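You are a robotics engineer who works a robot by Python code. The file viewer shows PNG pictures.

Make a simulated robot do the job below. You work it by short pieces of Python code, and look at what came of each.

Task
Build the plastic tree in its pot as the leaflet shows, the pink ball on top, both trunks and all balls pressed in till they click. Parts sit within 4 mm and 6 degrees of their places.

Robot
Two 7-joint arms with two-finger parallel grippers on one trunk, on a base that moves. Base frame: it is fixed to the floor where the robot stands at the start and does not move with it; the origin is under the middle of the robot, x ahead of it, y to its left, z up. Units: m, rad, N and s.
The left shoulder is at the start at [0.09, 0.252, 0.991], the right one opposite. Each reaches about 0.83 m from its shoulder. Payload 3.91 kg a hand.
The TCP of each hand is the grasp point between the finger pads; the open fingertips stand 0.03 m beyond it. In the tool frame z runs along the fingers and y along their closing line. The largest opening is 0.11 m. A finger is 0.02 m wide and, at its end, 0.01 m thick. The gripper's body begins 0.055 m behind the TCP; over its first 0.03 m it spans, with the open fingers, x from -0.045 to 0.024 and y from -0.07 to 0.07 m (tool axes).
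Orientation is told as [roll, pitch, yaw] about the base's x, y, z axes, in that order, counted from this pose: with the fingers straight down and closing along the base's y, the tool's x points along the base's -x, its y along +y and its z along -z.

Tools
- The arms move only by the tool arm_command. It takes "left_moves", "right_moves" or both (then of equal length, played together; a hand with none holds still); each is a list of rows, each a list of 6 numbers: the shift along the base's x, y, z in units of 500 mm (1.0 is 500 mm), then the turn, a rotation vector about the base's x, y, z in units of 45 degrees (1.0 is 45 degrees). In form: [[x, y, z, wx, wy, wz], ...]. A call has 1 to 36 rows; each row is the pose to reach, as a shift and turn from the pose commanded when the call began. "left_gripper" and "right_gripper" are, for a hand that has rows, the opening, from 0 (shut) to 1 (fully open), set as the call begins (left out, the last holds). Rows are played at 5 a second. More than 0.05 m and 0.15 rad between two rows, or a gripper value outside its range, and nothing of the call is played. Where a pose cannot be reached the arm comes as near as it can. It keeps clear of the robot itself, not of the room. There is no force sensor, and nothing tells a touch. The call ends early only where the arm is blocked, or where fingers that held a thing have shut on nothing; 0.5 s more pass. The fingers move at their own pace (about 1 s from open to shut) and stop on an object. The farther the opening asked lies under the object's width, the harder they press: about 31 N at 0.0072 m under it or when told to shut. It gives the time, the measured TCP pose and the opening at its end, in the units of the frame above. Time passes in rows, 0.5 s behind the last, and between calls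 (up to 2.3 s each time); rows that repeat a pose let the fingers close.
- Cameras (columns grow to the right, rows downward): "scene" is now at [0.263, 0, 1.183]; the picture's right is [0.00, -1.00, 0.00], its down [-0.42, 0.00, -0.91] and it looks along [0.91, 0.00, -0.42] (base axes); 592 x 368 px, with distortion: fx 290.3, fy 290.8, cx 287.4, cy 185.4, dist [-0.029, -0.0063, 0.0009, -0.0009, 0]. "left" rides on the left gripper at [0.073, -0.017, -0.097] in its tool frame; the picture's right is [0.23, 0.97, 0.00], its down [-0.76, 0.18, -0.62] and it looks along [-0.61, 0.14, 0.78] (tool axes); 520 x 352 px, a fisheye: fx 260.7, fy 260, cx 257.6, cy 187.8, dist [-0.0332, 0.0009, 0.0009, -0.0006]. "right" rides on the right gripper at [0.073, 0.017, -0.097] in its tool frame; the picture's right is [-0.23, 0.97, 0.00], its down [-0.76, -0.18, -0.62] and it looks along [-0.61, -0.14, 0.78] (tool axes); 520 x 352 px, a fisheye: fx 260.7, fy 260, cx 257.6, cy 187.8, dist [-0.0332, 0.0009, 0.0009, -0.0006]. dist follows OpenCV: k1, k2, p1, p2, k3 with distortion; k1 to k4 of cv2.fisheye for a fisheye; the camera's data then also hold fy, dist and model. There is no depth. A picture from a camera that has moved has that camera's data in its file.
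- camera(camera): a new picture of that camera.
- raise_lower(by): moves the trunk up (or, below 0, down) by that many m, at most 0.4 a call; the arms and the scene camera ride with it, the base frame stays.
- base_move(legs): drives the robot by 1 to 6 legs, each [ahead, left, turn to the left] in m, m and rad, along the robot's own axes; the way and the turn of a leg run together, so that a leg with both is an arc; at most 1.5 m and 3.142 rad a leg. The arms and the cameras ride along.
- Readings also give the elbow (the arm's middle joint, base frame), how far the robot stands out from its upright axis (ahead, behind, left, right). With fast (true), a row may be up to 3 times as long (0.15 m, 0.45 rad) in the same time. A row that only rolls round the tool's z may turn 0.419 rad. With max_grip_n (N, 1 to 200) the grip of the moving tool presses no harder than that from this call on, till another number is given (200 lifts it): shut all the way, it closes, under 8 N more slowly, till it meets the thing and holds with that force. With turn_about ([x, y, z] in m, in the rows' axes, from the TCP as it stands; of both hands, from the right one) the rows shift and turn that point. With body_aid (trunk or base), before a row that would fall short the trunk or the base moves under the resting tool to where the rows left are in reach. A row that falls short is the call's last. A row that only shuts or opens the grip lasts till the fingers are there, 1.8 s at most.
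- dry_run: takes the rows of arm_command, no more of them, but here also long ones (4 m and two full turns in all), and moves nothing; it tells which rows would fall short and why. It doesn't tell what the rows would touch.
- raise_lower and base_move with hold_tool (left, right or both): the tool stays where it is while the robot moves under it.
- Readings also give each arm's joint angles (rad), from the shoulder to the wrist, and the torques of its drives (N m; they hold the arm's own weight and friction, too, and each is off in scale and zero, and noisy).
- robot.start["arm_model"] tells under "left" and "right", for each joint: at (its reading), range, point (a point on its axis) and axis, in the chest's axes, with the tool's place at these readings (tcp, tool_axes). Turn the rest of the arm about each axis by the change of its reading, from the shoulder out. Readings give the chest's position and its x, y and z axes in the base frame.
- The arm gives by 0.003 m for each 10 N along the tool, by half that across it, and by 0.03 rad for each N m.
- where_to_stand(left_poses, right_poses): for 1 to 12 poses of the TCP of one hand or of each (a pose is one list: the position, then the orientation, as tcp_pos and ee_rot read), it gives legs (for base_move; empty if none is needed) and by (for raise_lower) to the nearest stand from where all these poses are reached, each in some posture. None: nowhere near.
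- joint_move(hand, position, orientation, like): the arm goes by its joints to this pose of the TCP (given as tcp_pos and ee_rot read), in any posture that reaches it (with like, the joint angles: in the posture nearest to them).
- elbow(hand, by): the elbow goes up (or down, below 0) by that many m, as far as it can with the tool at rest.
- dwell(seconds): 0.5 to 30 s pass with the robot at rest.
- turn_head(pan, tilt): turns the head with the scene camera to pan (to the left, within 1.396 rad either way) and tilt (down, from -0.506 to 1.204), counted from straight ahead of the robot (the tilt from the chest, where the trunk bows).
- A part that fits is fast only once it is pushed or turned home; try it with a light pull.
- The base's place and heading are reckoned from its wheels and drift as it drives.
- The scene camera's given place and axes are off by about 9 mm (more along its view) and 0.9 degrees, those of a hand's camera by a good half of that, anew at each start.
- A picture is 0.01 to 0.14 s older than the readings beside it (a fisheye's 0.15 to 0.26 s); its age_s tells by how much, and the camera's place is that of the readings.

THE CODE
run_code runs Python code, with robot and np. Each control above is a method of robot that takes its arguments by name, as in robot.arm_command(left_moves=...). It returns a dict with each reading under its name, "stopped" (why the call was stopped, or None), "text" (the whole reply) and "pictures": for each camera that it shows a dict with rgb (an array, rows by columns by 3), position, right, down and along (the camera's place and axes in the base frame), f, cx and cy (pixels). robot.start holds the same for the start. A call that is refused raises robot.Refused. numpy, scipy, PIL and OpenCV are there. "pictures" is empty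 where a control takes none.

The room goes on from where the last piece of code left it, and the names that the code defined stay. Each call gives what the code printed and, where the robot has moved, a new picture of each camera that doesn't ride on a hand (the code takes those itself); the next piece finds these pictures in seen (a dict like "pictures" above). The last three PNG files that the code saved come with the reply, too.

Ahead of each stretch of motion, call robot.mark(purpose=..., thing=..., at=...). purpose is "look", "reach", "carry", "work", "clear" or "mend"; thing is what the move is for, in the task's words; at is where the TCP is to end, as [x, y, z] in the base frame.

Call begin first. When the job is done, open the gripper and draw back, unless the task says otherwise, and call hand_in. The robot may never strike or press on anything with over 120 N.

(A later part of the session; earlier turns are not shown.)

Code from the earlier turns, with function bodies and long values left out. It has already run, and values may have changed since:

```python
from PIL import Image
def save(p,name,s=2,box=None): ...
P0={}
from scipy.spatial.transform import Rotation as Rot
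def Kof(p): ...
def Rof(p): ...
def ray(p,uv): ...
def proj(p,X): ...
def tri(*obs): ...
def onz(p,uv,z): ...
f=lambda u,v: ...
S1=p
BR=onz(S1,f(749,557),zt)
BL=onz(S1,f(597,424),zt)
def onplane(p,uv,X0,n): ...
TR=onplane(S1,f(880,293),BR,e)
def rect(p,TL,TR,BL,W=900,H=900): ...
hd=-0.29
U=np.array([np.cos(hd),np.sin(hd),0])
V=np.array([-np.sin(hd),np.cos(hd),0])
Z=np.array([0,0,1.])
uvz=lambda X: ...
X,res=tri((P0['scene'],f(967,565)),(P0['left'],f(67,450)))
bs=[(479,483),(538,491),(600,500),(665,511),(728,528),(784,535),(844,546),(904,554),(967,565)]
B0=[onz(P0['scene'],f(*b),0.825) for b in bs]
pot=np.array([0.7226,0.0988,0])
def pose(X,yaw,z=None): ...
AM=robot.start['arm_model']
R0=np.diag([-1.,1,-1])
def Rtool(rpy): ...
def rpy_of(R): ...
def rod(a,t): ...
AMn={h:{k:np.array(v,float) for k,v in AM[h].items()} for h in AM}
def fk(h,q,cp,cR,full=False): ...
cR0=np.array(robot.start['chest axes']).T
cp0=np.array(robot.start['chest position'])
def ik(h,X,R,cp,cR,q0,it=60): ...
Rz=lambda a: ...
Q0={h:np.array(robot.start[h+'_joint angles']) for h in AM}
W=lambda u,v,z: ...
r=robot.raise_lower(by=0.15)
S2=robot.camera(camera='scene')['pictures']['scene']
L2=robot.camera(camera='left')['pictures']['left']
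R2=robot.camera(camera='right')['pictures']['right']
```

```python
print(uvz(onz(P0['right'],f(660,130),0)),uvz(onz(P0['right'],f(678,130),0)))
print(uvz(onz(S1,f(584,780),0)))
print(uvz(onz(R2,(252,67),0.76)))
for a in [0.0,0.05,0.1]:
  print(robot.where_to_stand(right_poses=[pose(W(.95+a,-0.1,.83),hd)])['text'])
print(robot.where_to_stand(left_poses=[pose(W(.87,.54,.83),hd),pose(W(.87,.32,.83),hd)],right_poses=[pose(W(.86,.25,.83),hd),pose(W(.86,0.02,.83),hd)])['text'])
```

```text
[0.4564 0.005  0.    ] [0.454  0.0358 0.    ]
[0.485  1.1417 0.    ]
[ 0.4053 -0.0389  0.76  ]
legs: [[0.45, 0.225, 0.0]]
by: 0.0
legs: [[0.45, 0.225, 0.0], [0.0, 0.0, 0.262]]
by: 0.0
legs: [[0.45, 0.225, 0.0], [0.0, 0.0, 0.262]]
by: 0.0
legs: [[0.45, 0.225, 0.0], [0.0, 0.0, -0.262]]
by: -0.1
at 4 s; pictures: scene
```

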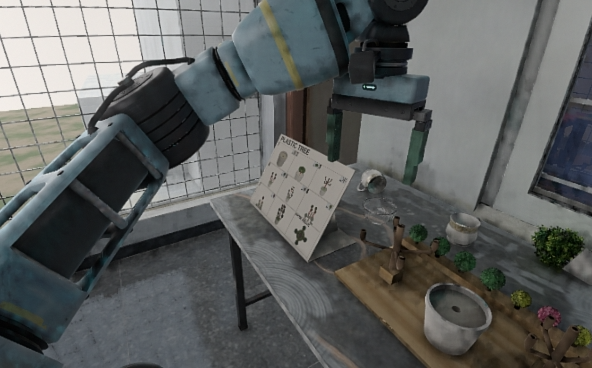

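```python
cpl=np.array(r['chest position']);cRl=np.array(r['chest axes']).T
ub,vb=0.29,0.335
cp=W(ub+cpl[0],vb,cpl[2]);cR=Rz(hd)@cRl
ok=True
for h,pts in [('left',[(.87,.54,.82),(.87,.32,.82),(.70,.49,.93),(.664,.3,1.0),(.76,.3,1.05),(.57,.3,1.05),(.66,.2,1.05)]),('right',[(.86,.247,.81),(.86,.02,.81),(.647,.047,.79),(.664,.3,.88),(.664,.3,1.13),(.664,.3,1.21)])]:
    for P in pts:
        o=[]
        for y in [0,-.8,-1.57]:
            q,e,mg=ik(h,W(*P),Rtool([0,0,hd+y]),cp,cR,Q0[h]);o.append('%.3f/%.2f'%(e,mg));ok&=e<.001
        print('  ',h,P,o)
if ok:
    d=W(ub,vb,0)-np.array([0,-.002,0]);th=hd-0.002
    l=Rz(-th/2)@d/(np.sin(th/2)/(th/2))
    robot.mark(purpose='reach',thing='the pot and the tree parts on the table',at=list(W(ub+.342,vb-.13,1.2)))
    r=robot.base_move(legs=[[float(l[0]),float(l[1]),th]]);print(r['text'])
    S3,L3,R3=[robot.camera(camera=c)['pictures'][c] for c in ['scene','left','right']]
    save(L3,'left.png',2);save(R3,'right.png',2)
    Image.fromarray(rect(S3,BL+TR-BR,TR,BL,1260,900)).save('leaf.png')
```

```text
left (0.87, 0.54, 0.82) ['0.000/0.62', '0.000/0.62', '0.000/0.62']
   left (0.87, 0.32, 0.82) ['0.000/0.40', '0.000/0.40', '0.000/0.40']
   left (0.7, 0.49, 0.93) ['0.000/0.37', '0.000/0.37', '0.000/0.37']
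   left (0.664, 0.3, 1.0) ['0.000/0.53', '0.000/0.53', '0.000/0.53']
   left (0.76, 0.3, 1.05) ['0.000/0.44', '0.000/0.44', '0.000/0.44']
   left (0.57, 0.3, 1.05) ['0.000/0.42', '0.000/0.42', '0.000/0.42']
   left (0.66, 0.2, 1.05) ['0.000/0.25', '0.000/0.25', '0.000/0.25']
   right (0.86, 0.247, 0.81) ['0.000/0.66', '0.000/0.66', '0.000/0.66']
   right (0.86, 0.02, 0.81) ['0.000/0.49', '0.000/0.67', '0.000/0.67']
   right (0.647, 0.047, 0.79) ['0.000/0.28', '0.000/0.28', '0.000/0.28']
   right (0.664, 0.3, 0.88) ['0.000/0.47', '0.000/0.47', '0.000/0.47']
   right (0.664, 0.3, 1.13) ['0.000/0.38', '0.000/0.38', '0.000/0.38']
   right (0.664, 0.3, 1.21) ['0.000/0.25', '0.000/0.25', '0.000/0.25']
time: 7.7
left_tcp_pos: [0.9563, 0.3183, 1.1995]
left_ee_rot: [-0.002, 0.0, -0.289]
left_width: 0.1099
left_joint angles: [2.431, 0.613, -1.419, 1.307, 1.806, -2.009, 0.771]
left_joint torques: [19.31, -1.93, 6.89, -0.88, 0.07, 0.03, 0.0]
left_elbow: [0.7993, 0.5439, 1.2492]
right_tcp_pos: [0.6521, 0.0121, 1.1995]
right_ee_rot: [-0.002, -0.002, -0.287]
right_width: 0.1099
right_joint angles: [2.358, 0.55, -1.073, 2.012, -0.991, 2.012, -1.475]
right_joint torques: [12.93, -0.14, 6.13, -4.1, -0.08, -0.2, -0.16]
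right_elbow: [0.5769, -0.2507, 1.2442]
trunk travel left (down, up): [-0.4, 0.114]
robot x, y, heading: [0.3667, 0.24, -0.289]
stands out: [0.599, 0.291, 0.491, 0.477]
chest position: [0.4065, 0.2223, 1.1455]
chest axes: [[0.8567, -0.252, -0.45], [0.2824, 0.9593, 0.0003], [0.4316, -0.1273, 0.893]]
head pan, tilt: [0.75, 0.45]
at 8 s; pictures: scene, left.png, right.png, leaf.png
```

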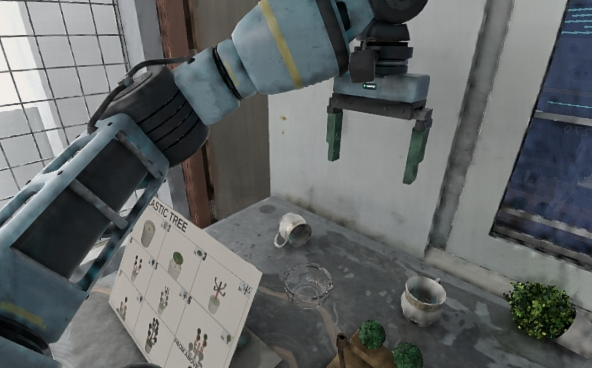

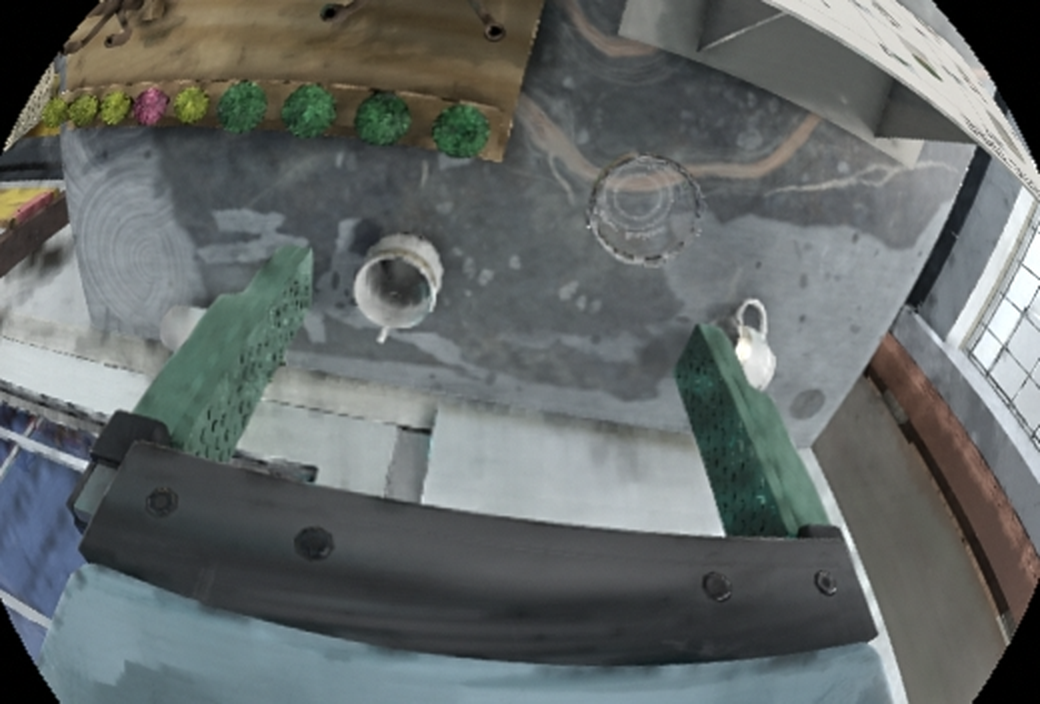

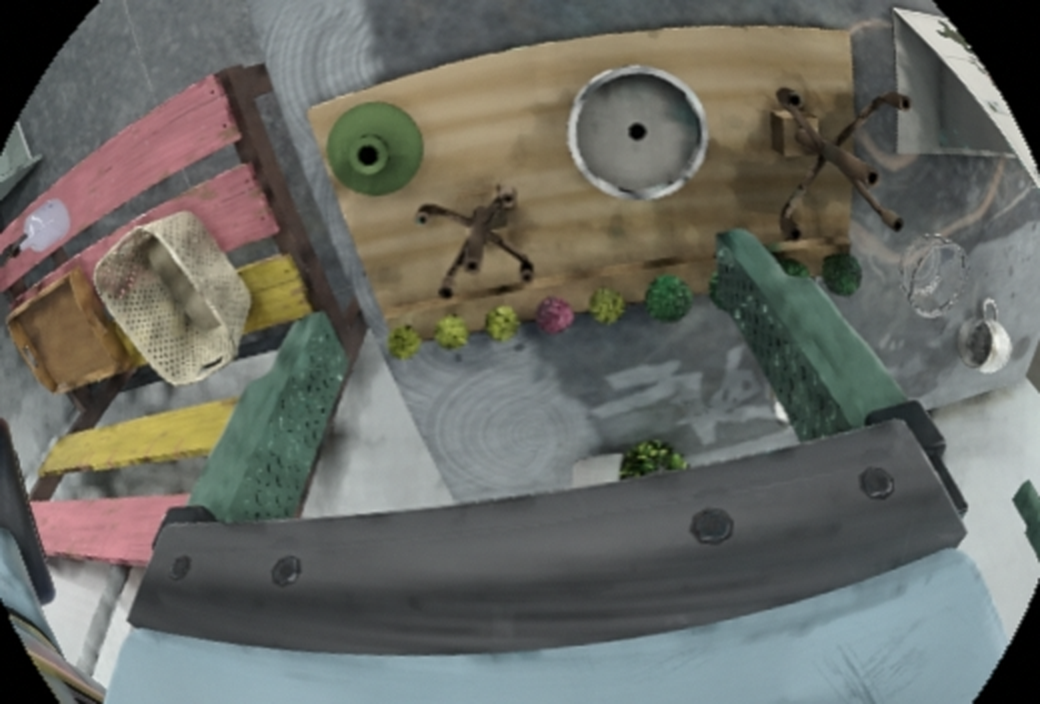

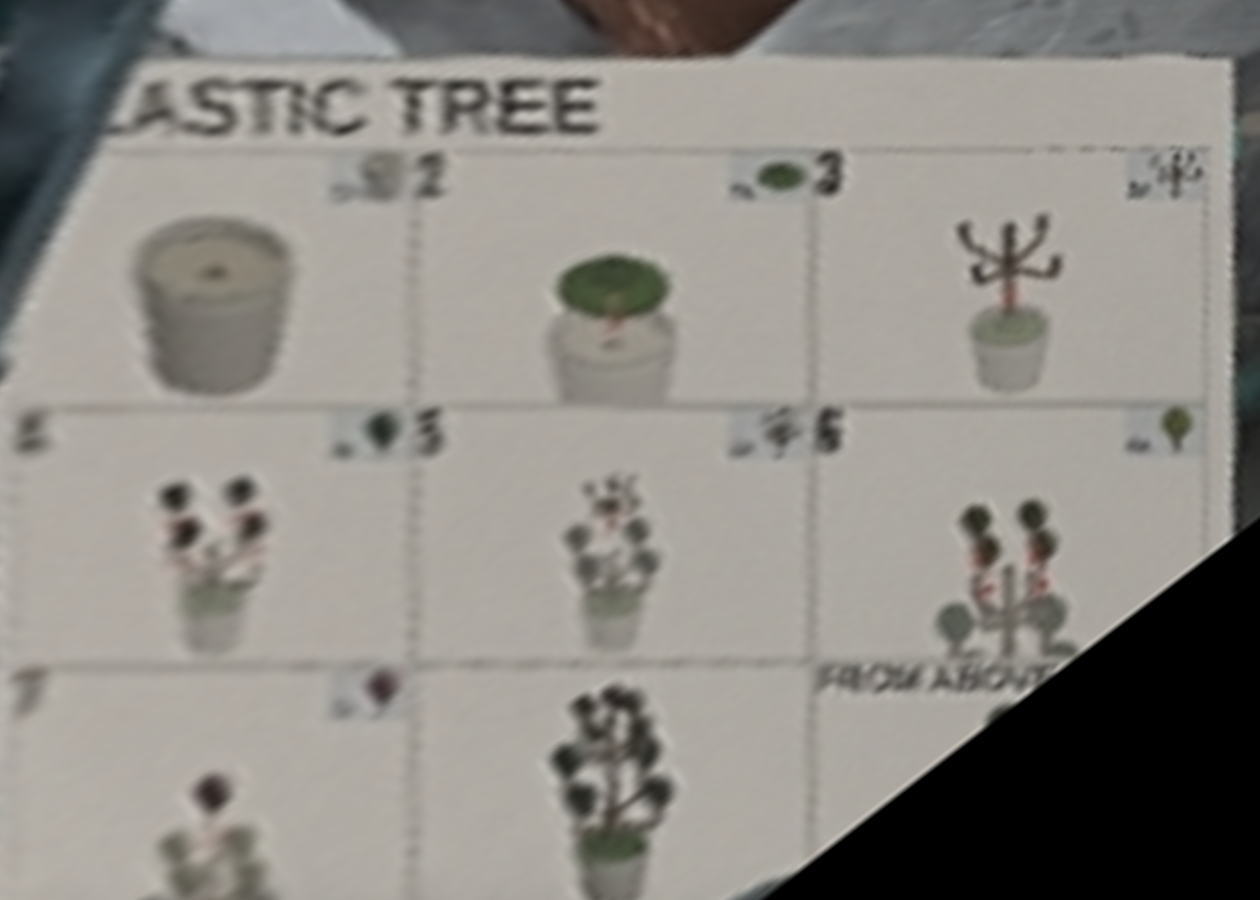

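```python
robot.mark(purpose='look',thing='the pot and the tree parts',at=list(r['right_tcp_pos']))
r=robot.turn_head(pan=0.0,tilt=1.02)
LOG=[]
def snap(tag=''):
    d={'tag':tag}
    for c in ['scene','left','right']:
        rr=robot.camera(camera=c);d[c]=rr['pictures'][c];d[c]['cam']=c
    d['r']={k:v for k,v in rr.items() if k!='pictures'};LOG.append(d);return d
d=snap('head');print(d['r']['text']);print({k:v for k,v in d['scene'].items() if k!='rgb'})
save(d['scene'],'scene.png',2.5)
Image.fromarray(rect(d['scene'],BL+TR-BR,TR,BL+.15*(BR-TR),1260,1000)).save('leaf.png')
```

```text
taken
{'position': array([0.5678, 0.2404, 1.33  ]), 'right': array([ 0.3673, -0.9301,  0.    ]), 'down': array([-0.4578, -0.1808, -0.8705]), 'along': array([ 0.8097,  0.3197, -0.4922]), 'f': 290.3, 'cx': 287.4, 'cy': 185.4, 'fy': 290.8, 'dist': array([-0.029 , -0.0063,  0.0009, -0.0009,  0.    ]), 'model': 'radial', 'age_s': 0.068, 'cam': 'scene'}
at 9 s; pictures: scene, scene.png, leaf.png
```

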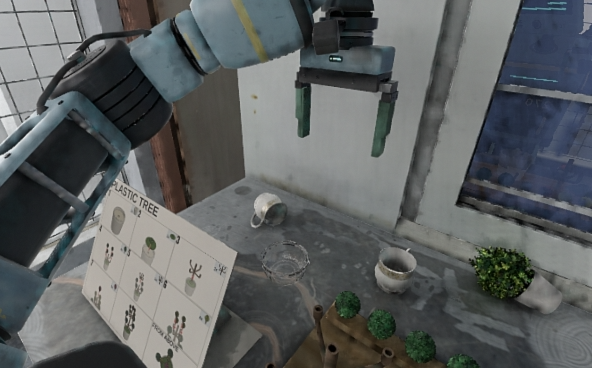

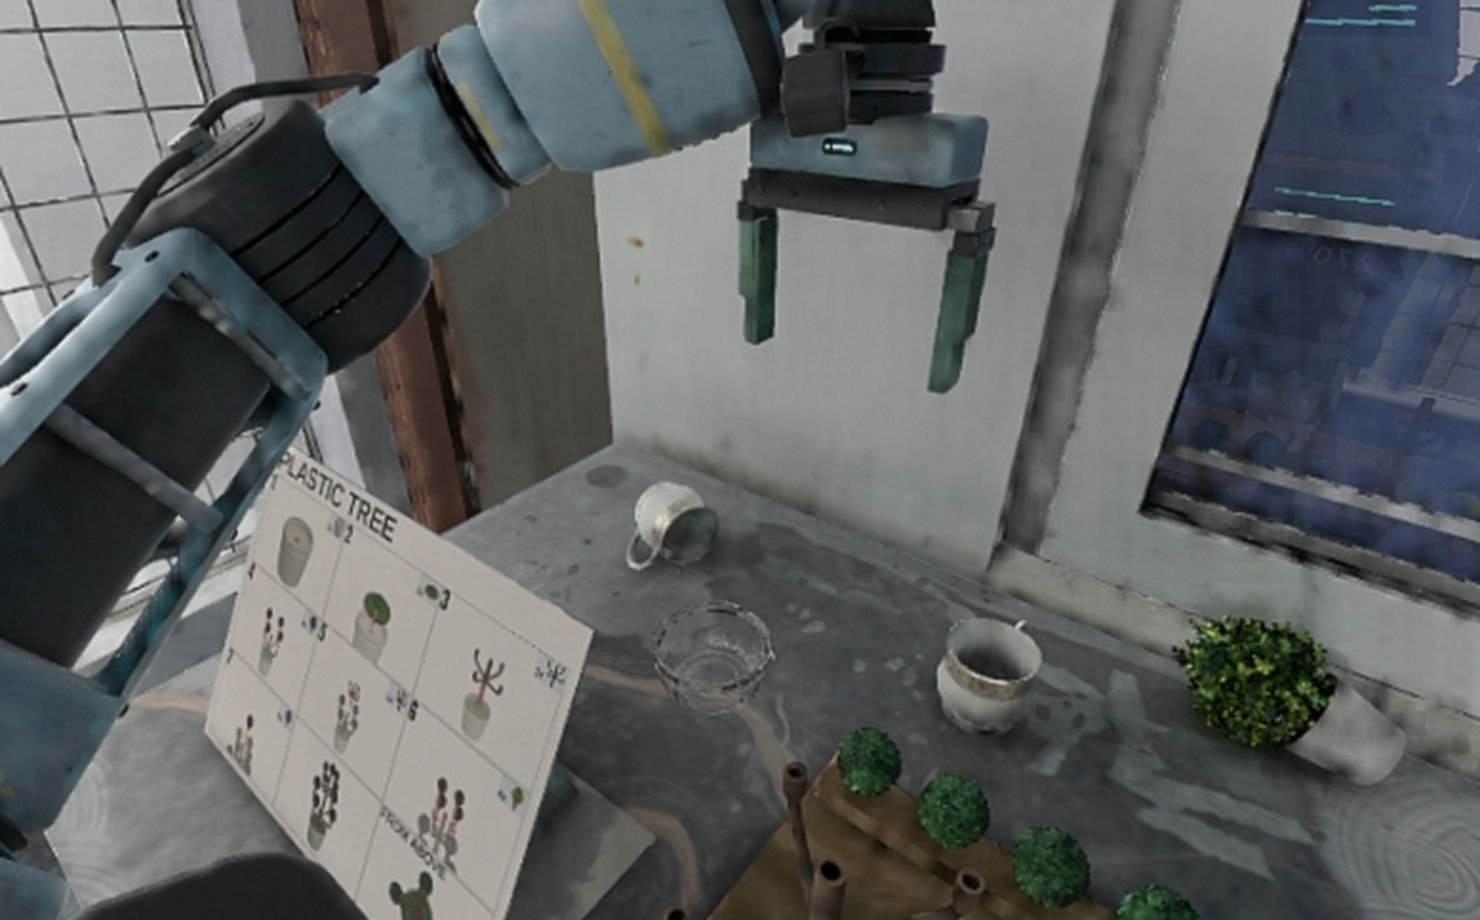

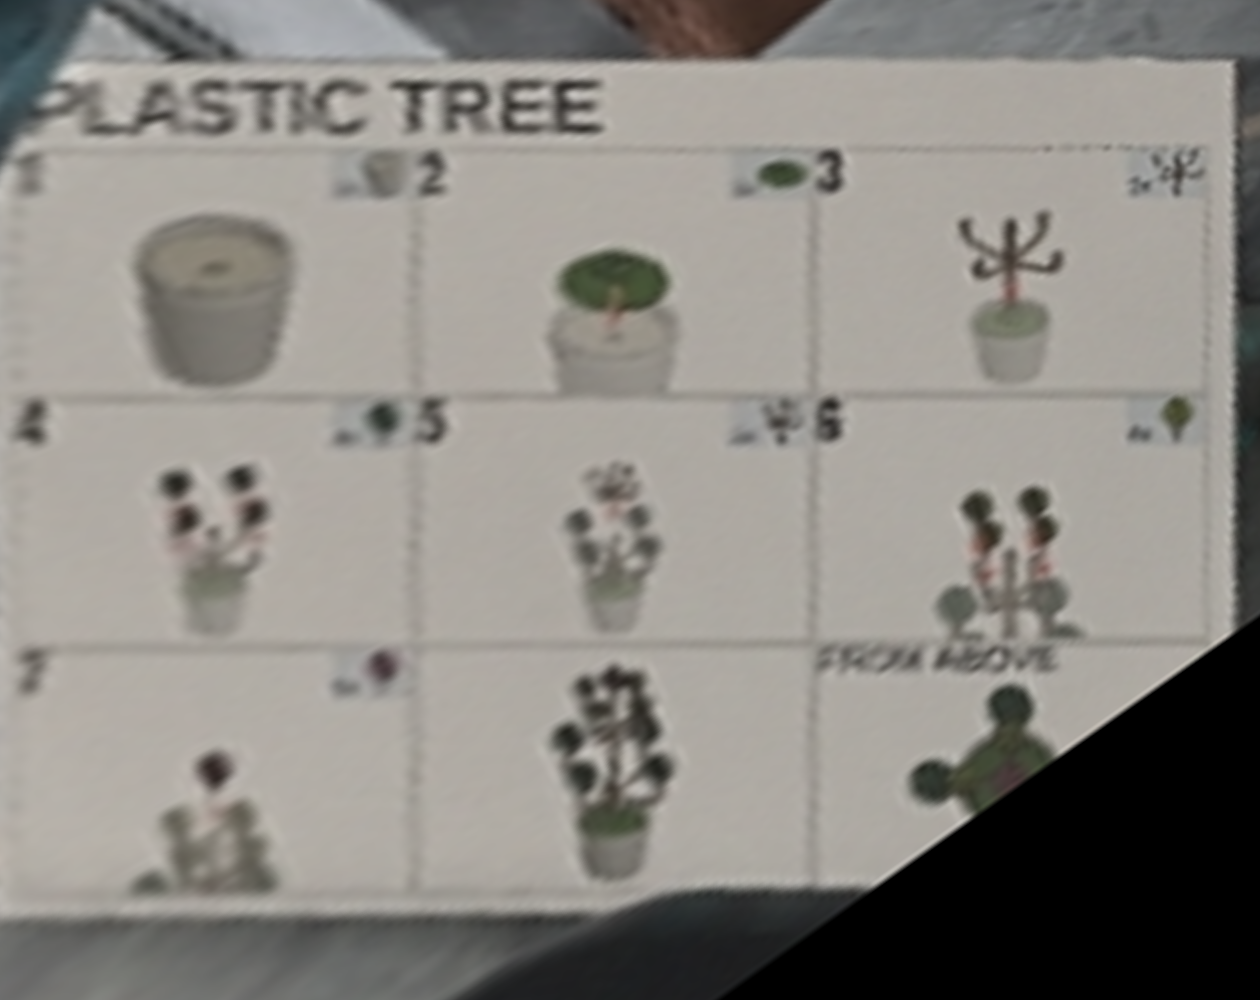

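```python
print(r['text'],r['stopped']);print(d['r'])
```

```text
time: 8.8
left_tcp_pos: [0.9582, 0.3178, 1.1993]
left_ee_rot: [-0.006, 0.002, -0.286]
left_width: 0.1099
left_joint angles: [2.431, 0.613, -1.419, 1.307, 1.806, -2.009, 0.771]
left_joint torques: [18.86, -2.54, 7.8, -1.92, 0.01, -0.01, -0.14]
left_elbow: [0.7993, 0.5439, 1.2492]
right_tcp_pos: [0.6538, 0.0125, 1.1996]
right_ee_rot: [-0.002, -0.002, -0.287]
right_width: 0.1099
right_joint angles: [2.358, 0.55, -1.073, 2.012, -0.991, 2.012, -1.475]
right_joint torques: [13.12, -0.63, 6.11, -4.31, -0.05, -0.18, -0.16]
right_elbow: [0.5791, -0.2458, 1.2439]
trunk travel left (down, up): [-0.4, 0.114]
robot x, y, heading: [0.3671, 0.2402, -0.289]
stands out: [0.6, 0.291, 0.492, 0.477]
chest position: [0.4079, 0.2221, 1.1465]
chest axes: [[0.8564, -0.2521, -0.4505], [0.2824, 0.9593, 0.0], [0.4321, -0.1272, 0.8928]]
head pan, tilt: [0.663, 0.515]
cut short: leg 1 None
{'stopped': None, 'text': 'taken', 'taken': ''}
at 9 s; pictures: none, as the robot has not moved
```

```python
r=robot.turn_head(pan=0.0,tilt=1.02);print(r['text'][-200:])
```

```text
0.291, 0.492, 0.477]
chest position: [0.4079, 0.2221, 1.1465]
chest axes: [[0.8564, -0.2521, -0.4505], [0.2824, 0.9593, 0.0], [0.4321, -0.1272, 0.8928]]
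head pan, tilt: [0.661, 0.515]
cut short: leg 1
at 10 s; pictures: scene
```

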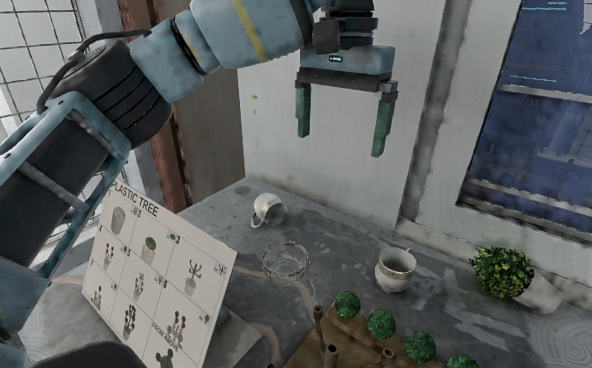

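```python
r=robot.turn_head(pan=0.0,tilt=0.48);print(r['text'][-60:])
if abs(r['head pan, tilt'][0])<.05:
    S4=robot.camera(camera='scene')['pictures']['scene']
    r=robot.turn_head(pan=0.0,tilt=1.02);print(r['text'][-60:])
```

```text
, [0.4322, -0.1272, 0.8928]]
head pan, tilt: [-0.002, 0.478]
72, 0.8928]]
head pan, tilt: [-0.002, 0.84]
cut short: leg 1
at 13 s; pictures: scene
```

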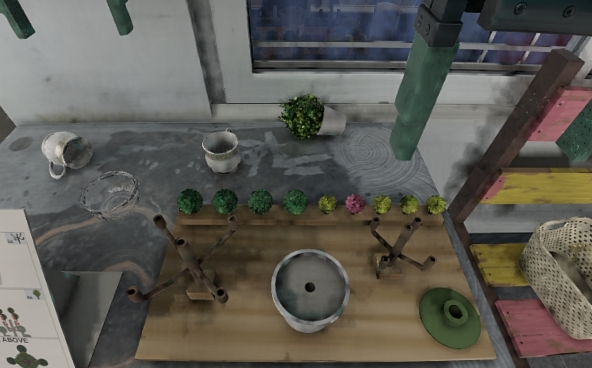

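```python
LOG=[]
def addlog(tag,s=None,l=None,rr=None,ep=1,rd=None):
    d={'tag':tag,'r':rd}
    for c,p in zip(['scene','left','right'],[s,l,rr]):
        if p is not None: p['cam']=c;p['ep']=ep;p['id']=(len(LOG),c);d[c]=p
    LOG.append(d);return d
addlog('p0',P0['scene'],P0['left'],P0['right'],0);addlog('s1',S1,ep=0);addlog('up',S2,L2,R2,0);addlog('base',S3,L3,R3);addlog('s4',S4)
def snap(tag=''):
    ps=[robot.camera(camera=c)['pictures'][c] for c in ['scene','left','right']]
    d=addlog(tag,*ps,rd={k:v for k,v in r.items() if k!='pictures'});print('snap',len(LOG)-1,tag);return d
d=snap('head');print(r['text'])
for c in ['scene','left','right']:print({k:v for k,v in d[c].items() if k in('position','right','down','along')})
from PIL import ImageDraw
def zoom(p,c,hw=40,s=8,pts=None,grid=10,gain=1.0,hh=None):
    hh=hh or hw
    x0,y0=int(round(c[0]))-hw,int(round(c[1]))-hh
    a=np.clip(255*(p['rgb']/255.)**(1/gain),0,255).astype(np.uint8)
    im=Image.fromarray(a).crop((x0,y0,x0+2*hw,y0+2*hh)).resize((2*hw*s,2*hh*s),Image.BICUBIC)
    D=ImageDraw.Draw(im)
    if grid:
        for x in range((x0//grid+1)*grid,x0+2*hw,grid):
            X=(x-x0+.5)*s;D.line([X,0,X,6],fill='yellow');D.text((X-8,7),str(x),fill='yellow')
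        for y in range((y0//grid+1)*grid,y0+2*hh,grid):
            Y=(y-y0+.5)*s;D.line([0,Y,6,Y],fill='yellow');D.text((8,Y-5),str(y),fill='yellow')
    if pts is not None:
        if not isinstance(pts,list): pts=[pts]
        for P,col in zip(pts,['red','cyan','yellow','magenta','lime','orange']*5):
            for u in np.array(P).reshape(-1,2):
                X,Y=(u[0]-x0+.5)*s,(u[1]-y0+.5)*s;D.ellipse([X-1,Y-1,X+1,Y+1],fill=col)
    return im
def tile(ims,name,n=None):
    n=n or len(ims);w=max(i.width for i in ims);h=max(i.height for i in ims)
    o=Image.new('RGB',(w*n,h*((len(ims)+n-1)//n)))
    for k,i in enumerate(ims):o.paste(i,(w*(k%n),h*(k//n)))
    o.save(name)
zoom(d['scene'],(230,265),125,6,hh=90,gain=1.3).save('a.png');zoom(d['scene'],(390,270),110,6,hh=90,gain=1.3).save('b.png')
a=robot.camera(camera='scene')['pictures']['scene'];print(np.std(a['rgb'].astype(float)-d['scene']['rgb']))
zoom(d['scene'],(30,340),35,12,gain=1.5).save('c.png')
```

```text
snap 5 head
time: 13.2
left_tcp_pos: [0.9583, 0.3178, 1.1993]
left_ee_rot: [-0.006, 0.002, -0.286]
left_width: 0.1099
left_joint angles: [2.431, 0.613, -1.419, 1.307, 1.806, -2.009, 0.771]
left_joint torques: [19.09, -2.43, 7.69, -0.86, 0.01, -0.08, -0.05]
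left_elbow: [0.7993, 0.5439, 1.2492]
right_tcp_pos: [0.6538, 0.0125, 1.1996]
right_ee_rot: [-0.002, -0.002, -0.287]
right_width: 0.1099
right_joint angles: [2.358, 0.55, -1.073, 2.012, -0.991, 2.012, -1.475]
right_joint torques: [13.12, -0.55, 6.13, -4.22, -0.04, -0.17, -0.16]
right_elbow: [0.5791, -0.2458, 1.2439]
trunk travel left (down, up): [-0.4, 0.114]
robot x, y, heading: [0.3671, 0.2402, -0.289]
stands out: [0.6, 0.291, 0.492, 0.477]
chest position: [0.4079, 0.2221, 1.1465]
chest axes: [[0.8564, -0.2521, -0.4505], [0.2824, 0.9593, 0.0], [0.4321, -0.1272, 0.8928]]
head pan, tilt: [-0.002, 0.84]
cut short: leg 1
{'position': array([0.5568, 0.1782, 1.299 ]), 'right': array([-0.2839, -0.9589,  0.    ]), 'down': array([-0.7142,  0.2115, -0.6672]), 'along': array([ 0.6398, -0.1894, -0.7449])}
{'position': array([0.8826, 0.3242, 1.2959]), 'right': array([ 0.0578,  0.9983, -0.0034]), 'down': array([ 0.7818, -0.0432,  0.622 ]), 'along': array([ 0.6208, -0.0387, -0.783 ])}
{'position': array([0.5901, 0.0502, 1.298 ]), 'right': array([ 0.4919,  0.8707, -0.0016]), 'down': array([ 0.6801, -0.3831,  0.6251]), 'along': array([ 0.5437, -0.3085, -0.7805])}
1.083304714278506
at 13 s; pictures: a.png, b.png, c.png
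```

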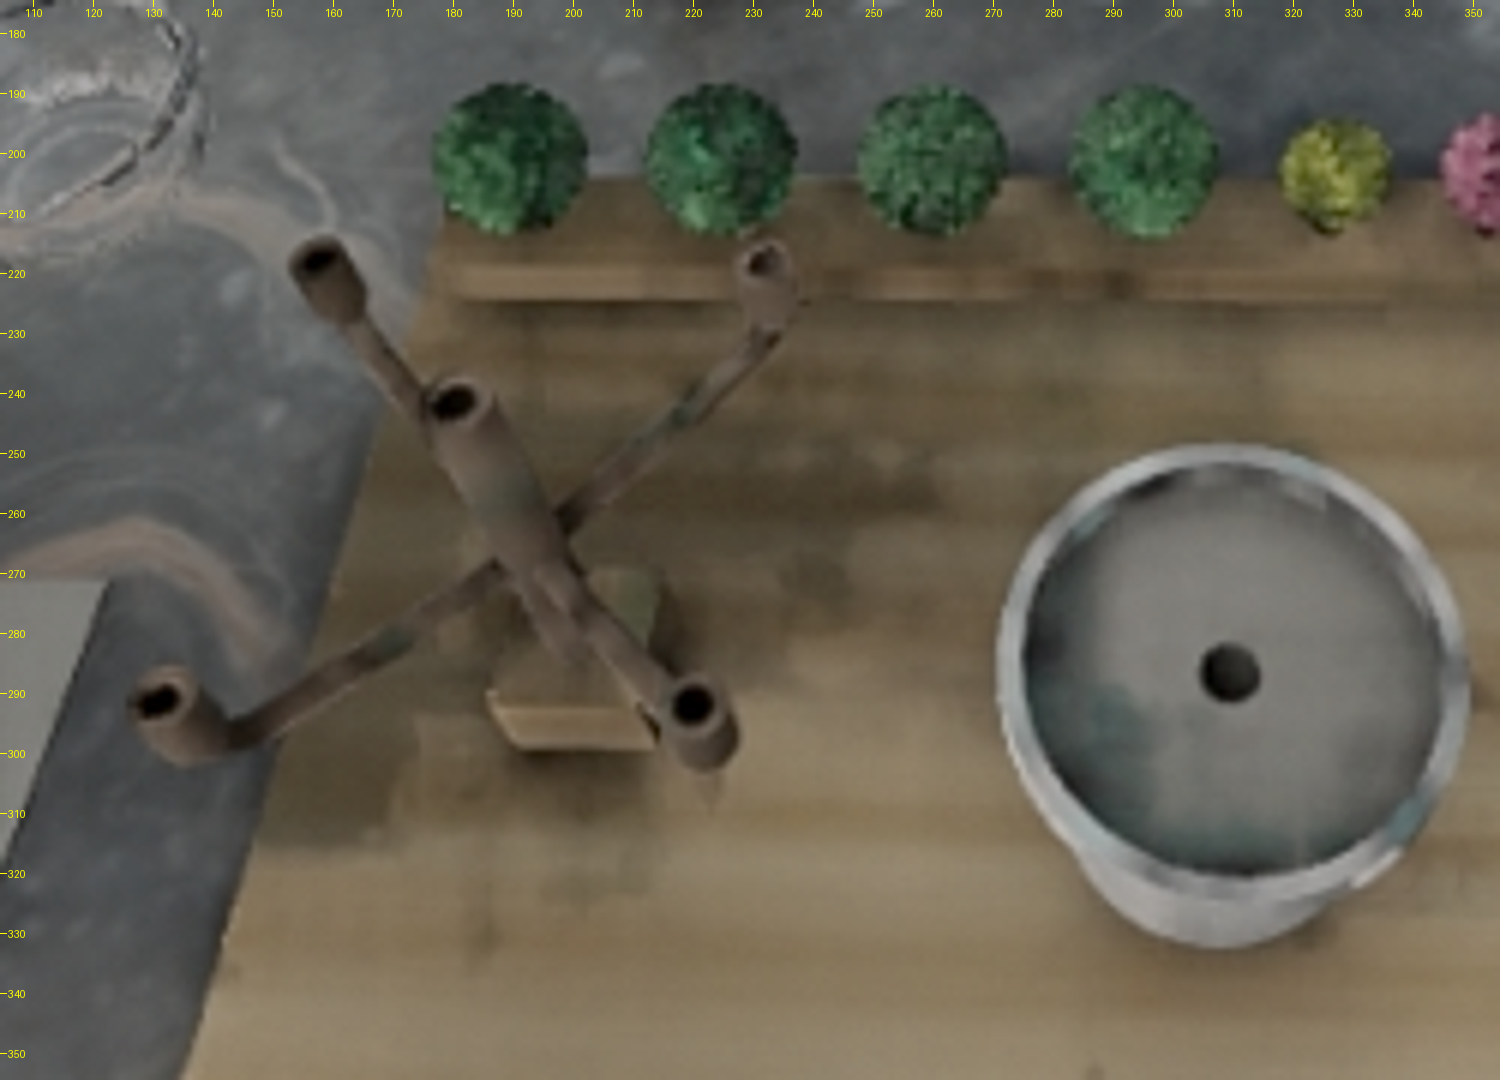

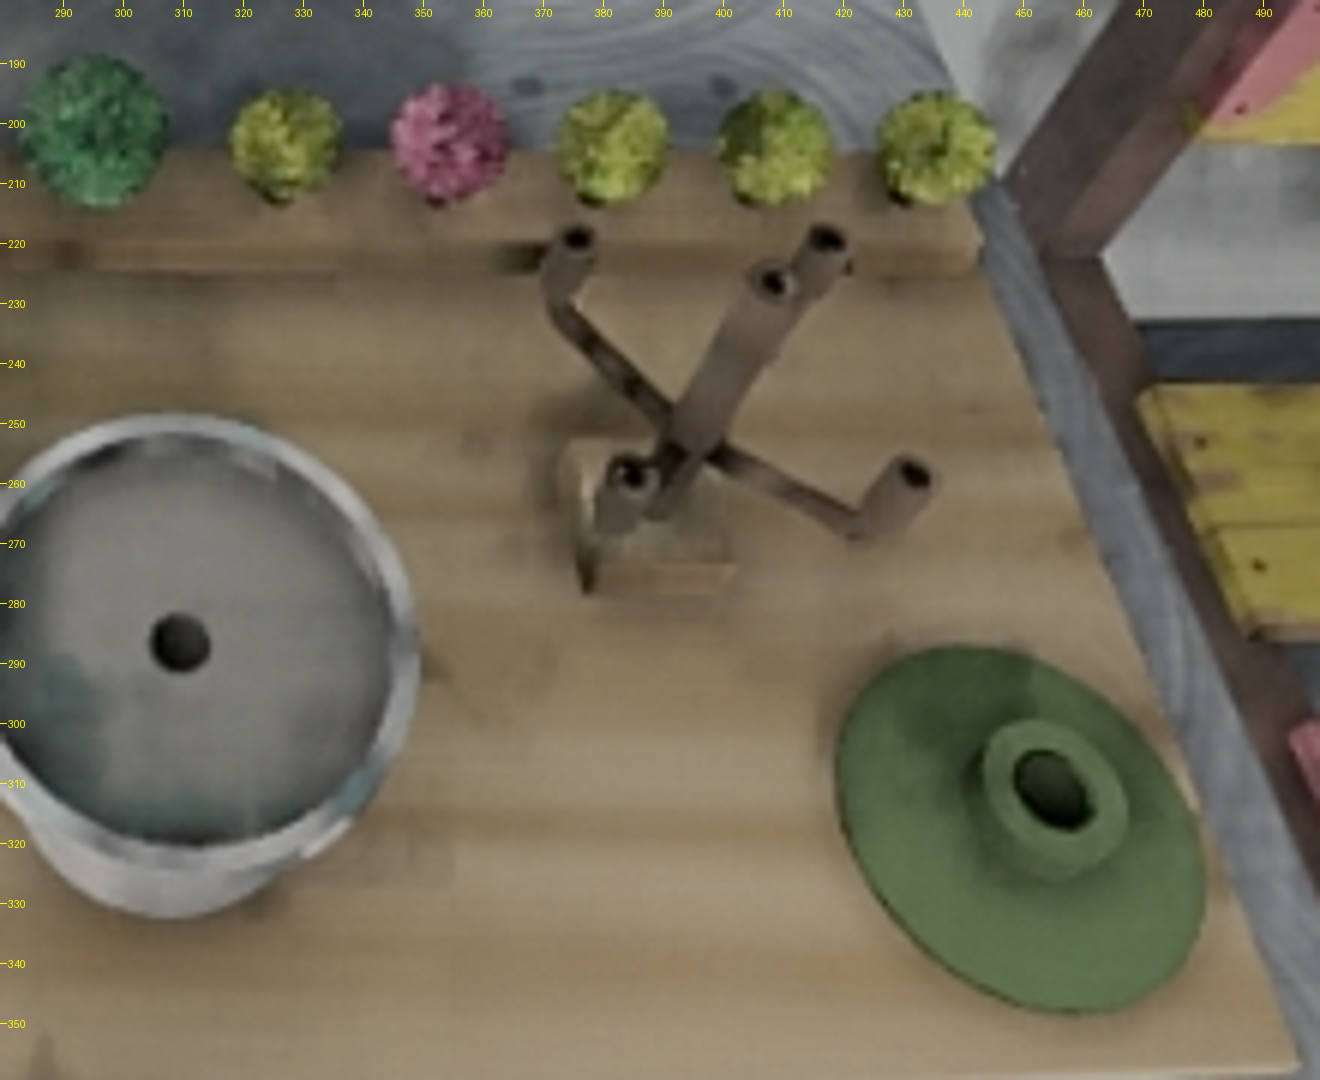

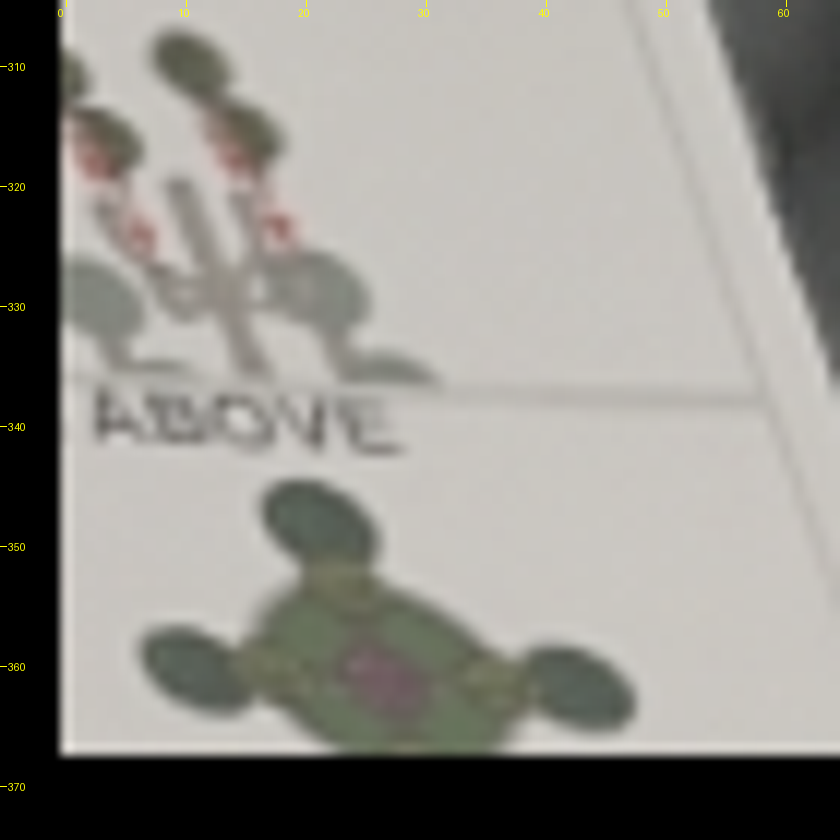

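```python
zoom(LOG[5]['right'],(235,110),100,7,hh=80,gain=1.3).save('a.png');zoom(LOG[5]['right'],(380,85),100,7,hh=85,gain=1.3).save('b.png')
zoom(LOG[2]['left'],(180,140),140,5,hh=110,gain=1.3).save('c.png')
```

```text
at 13 s; pictures: a.png, b.png, c.png
```

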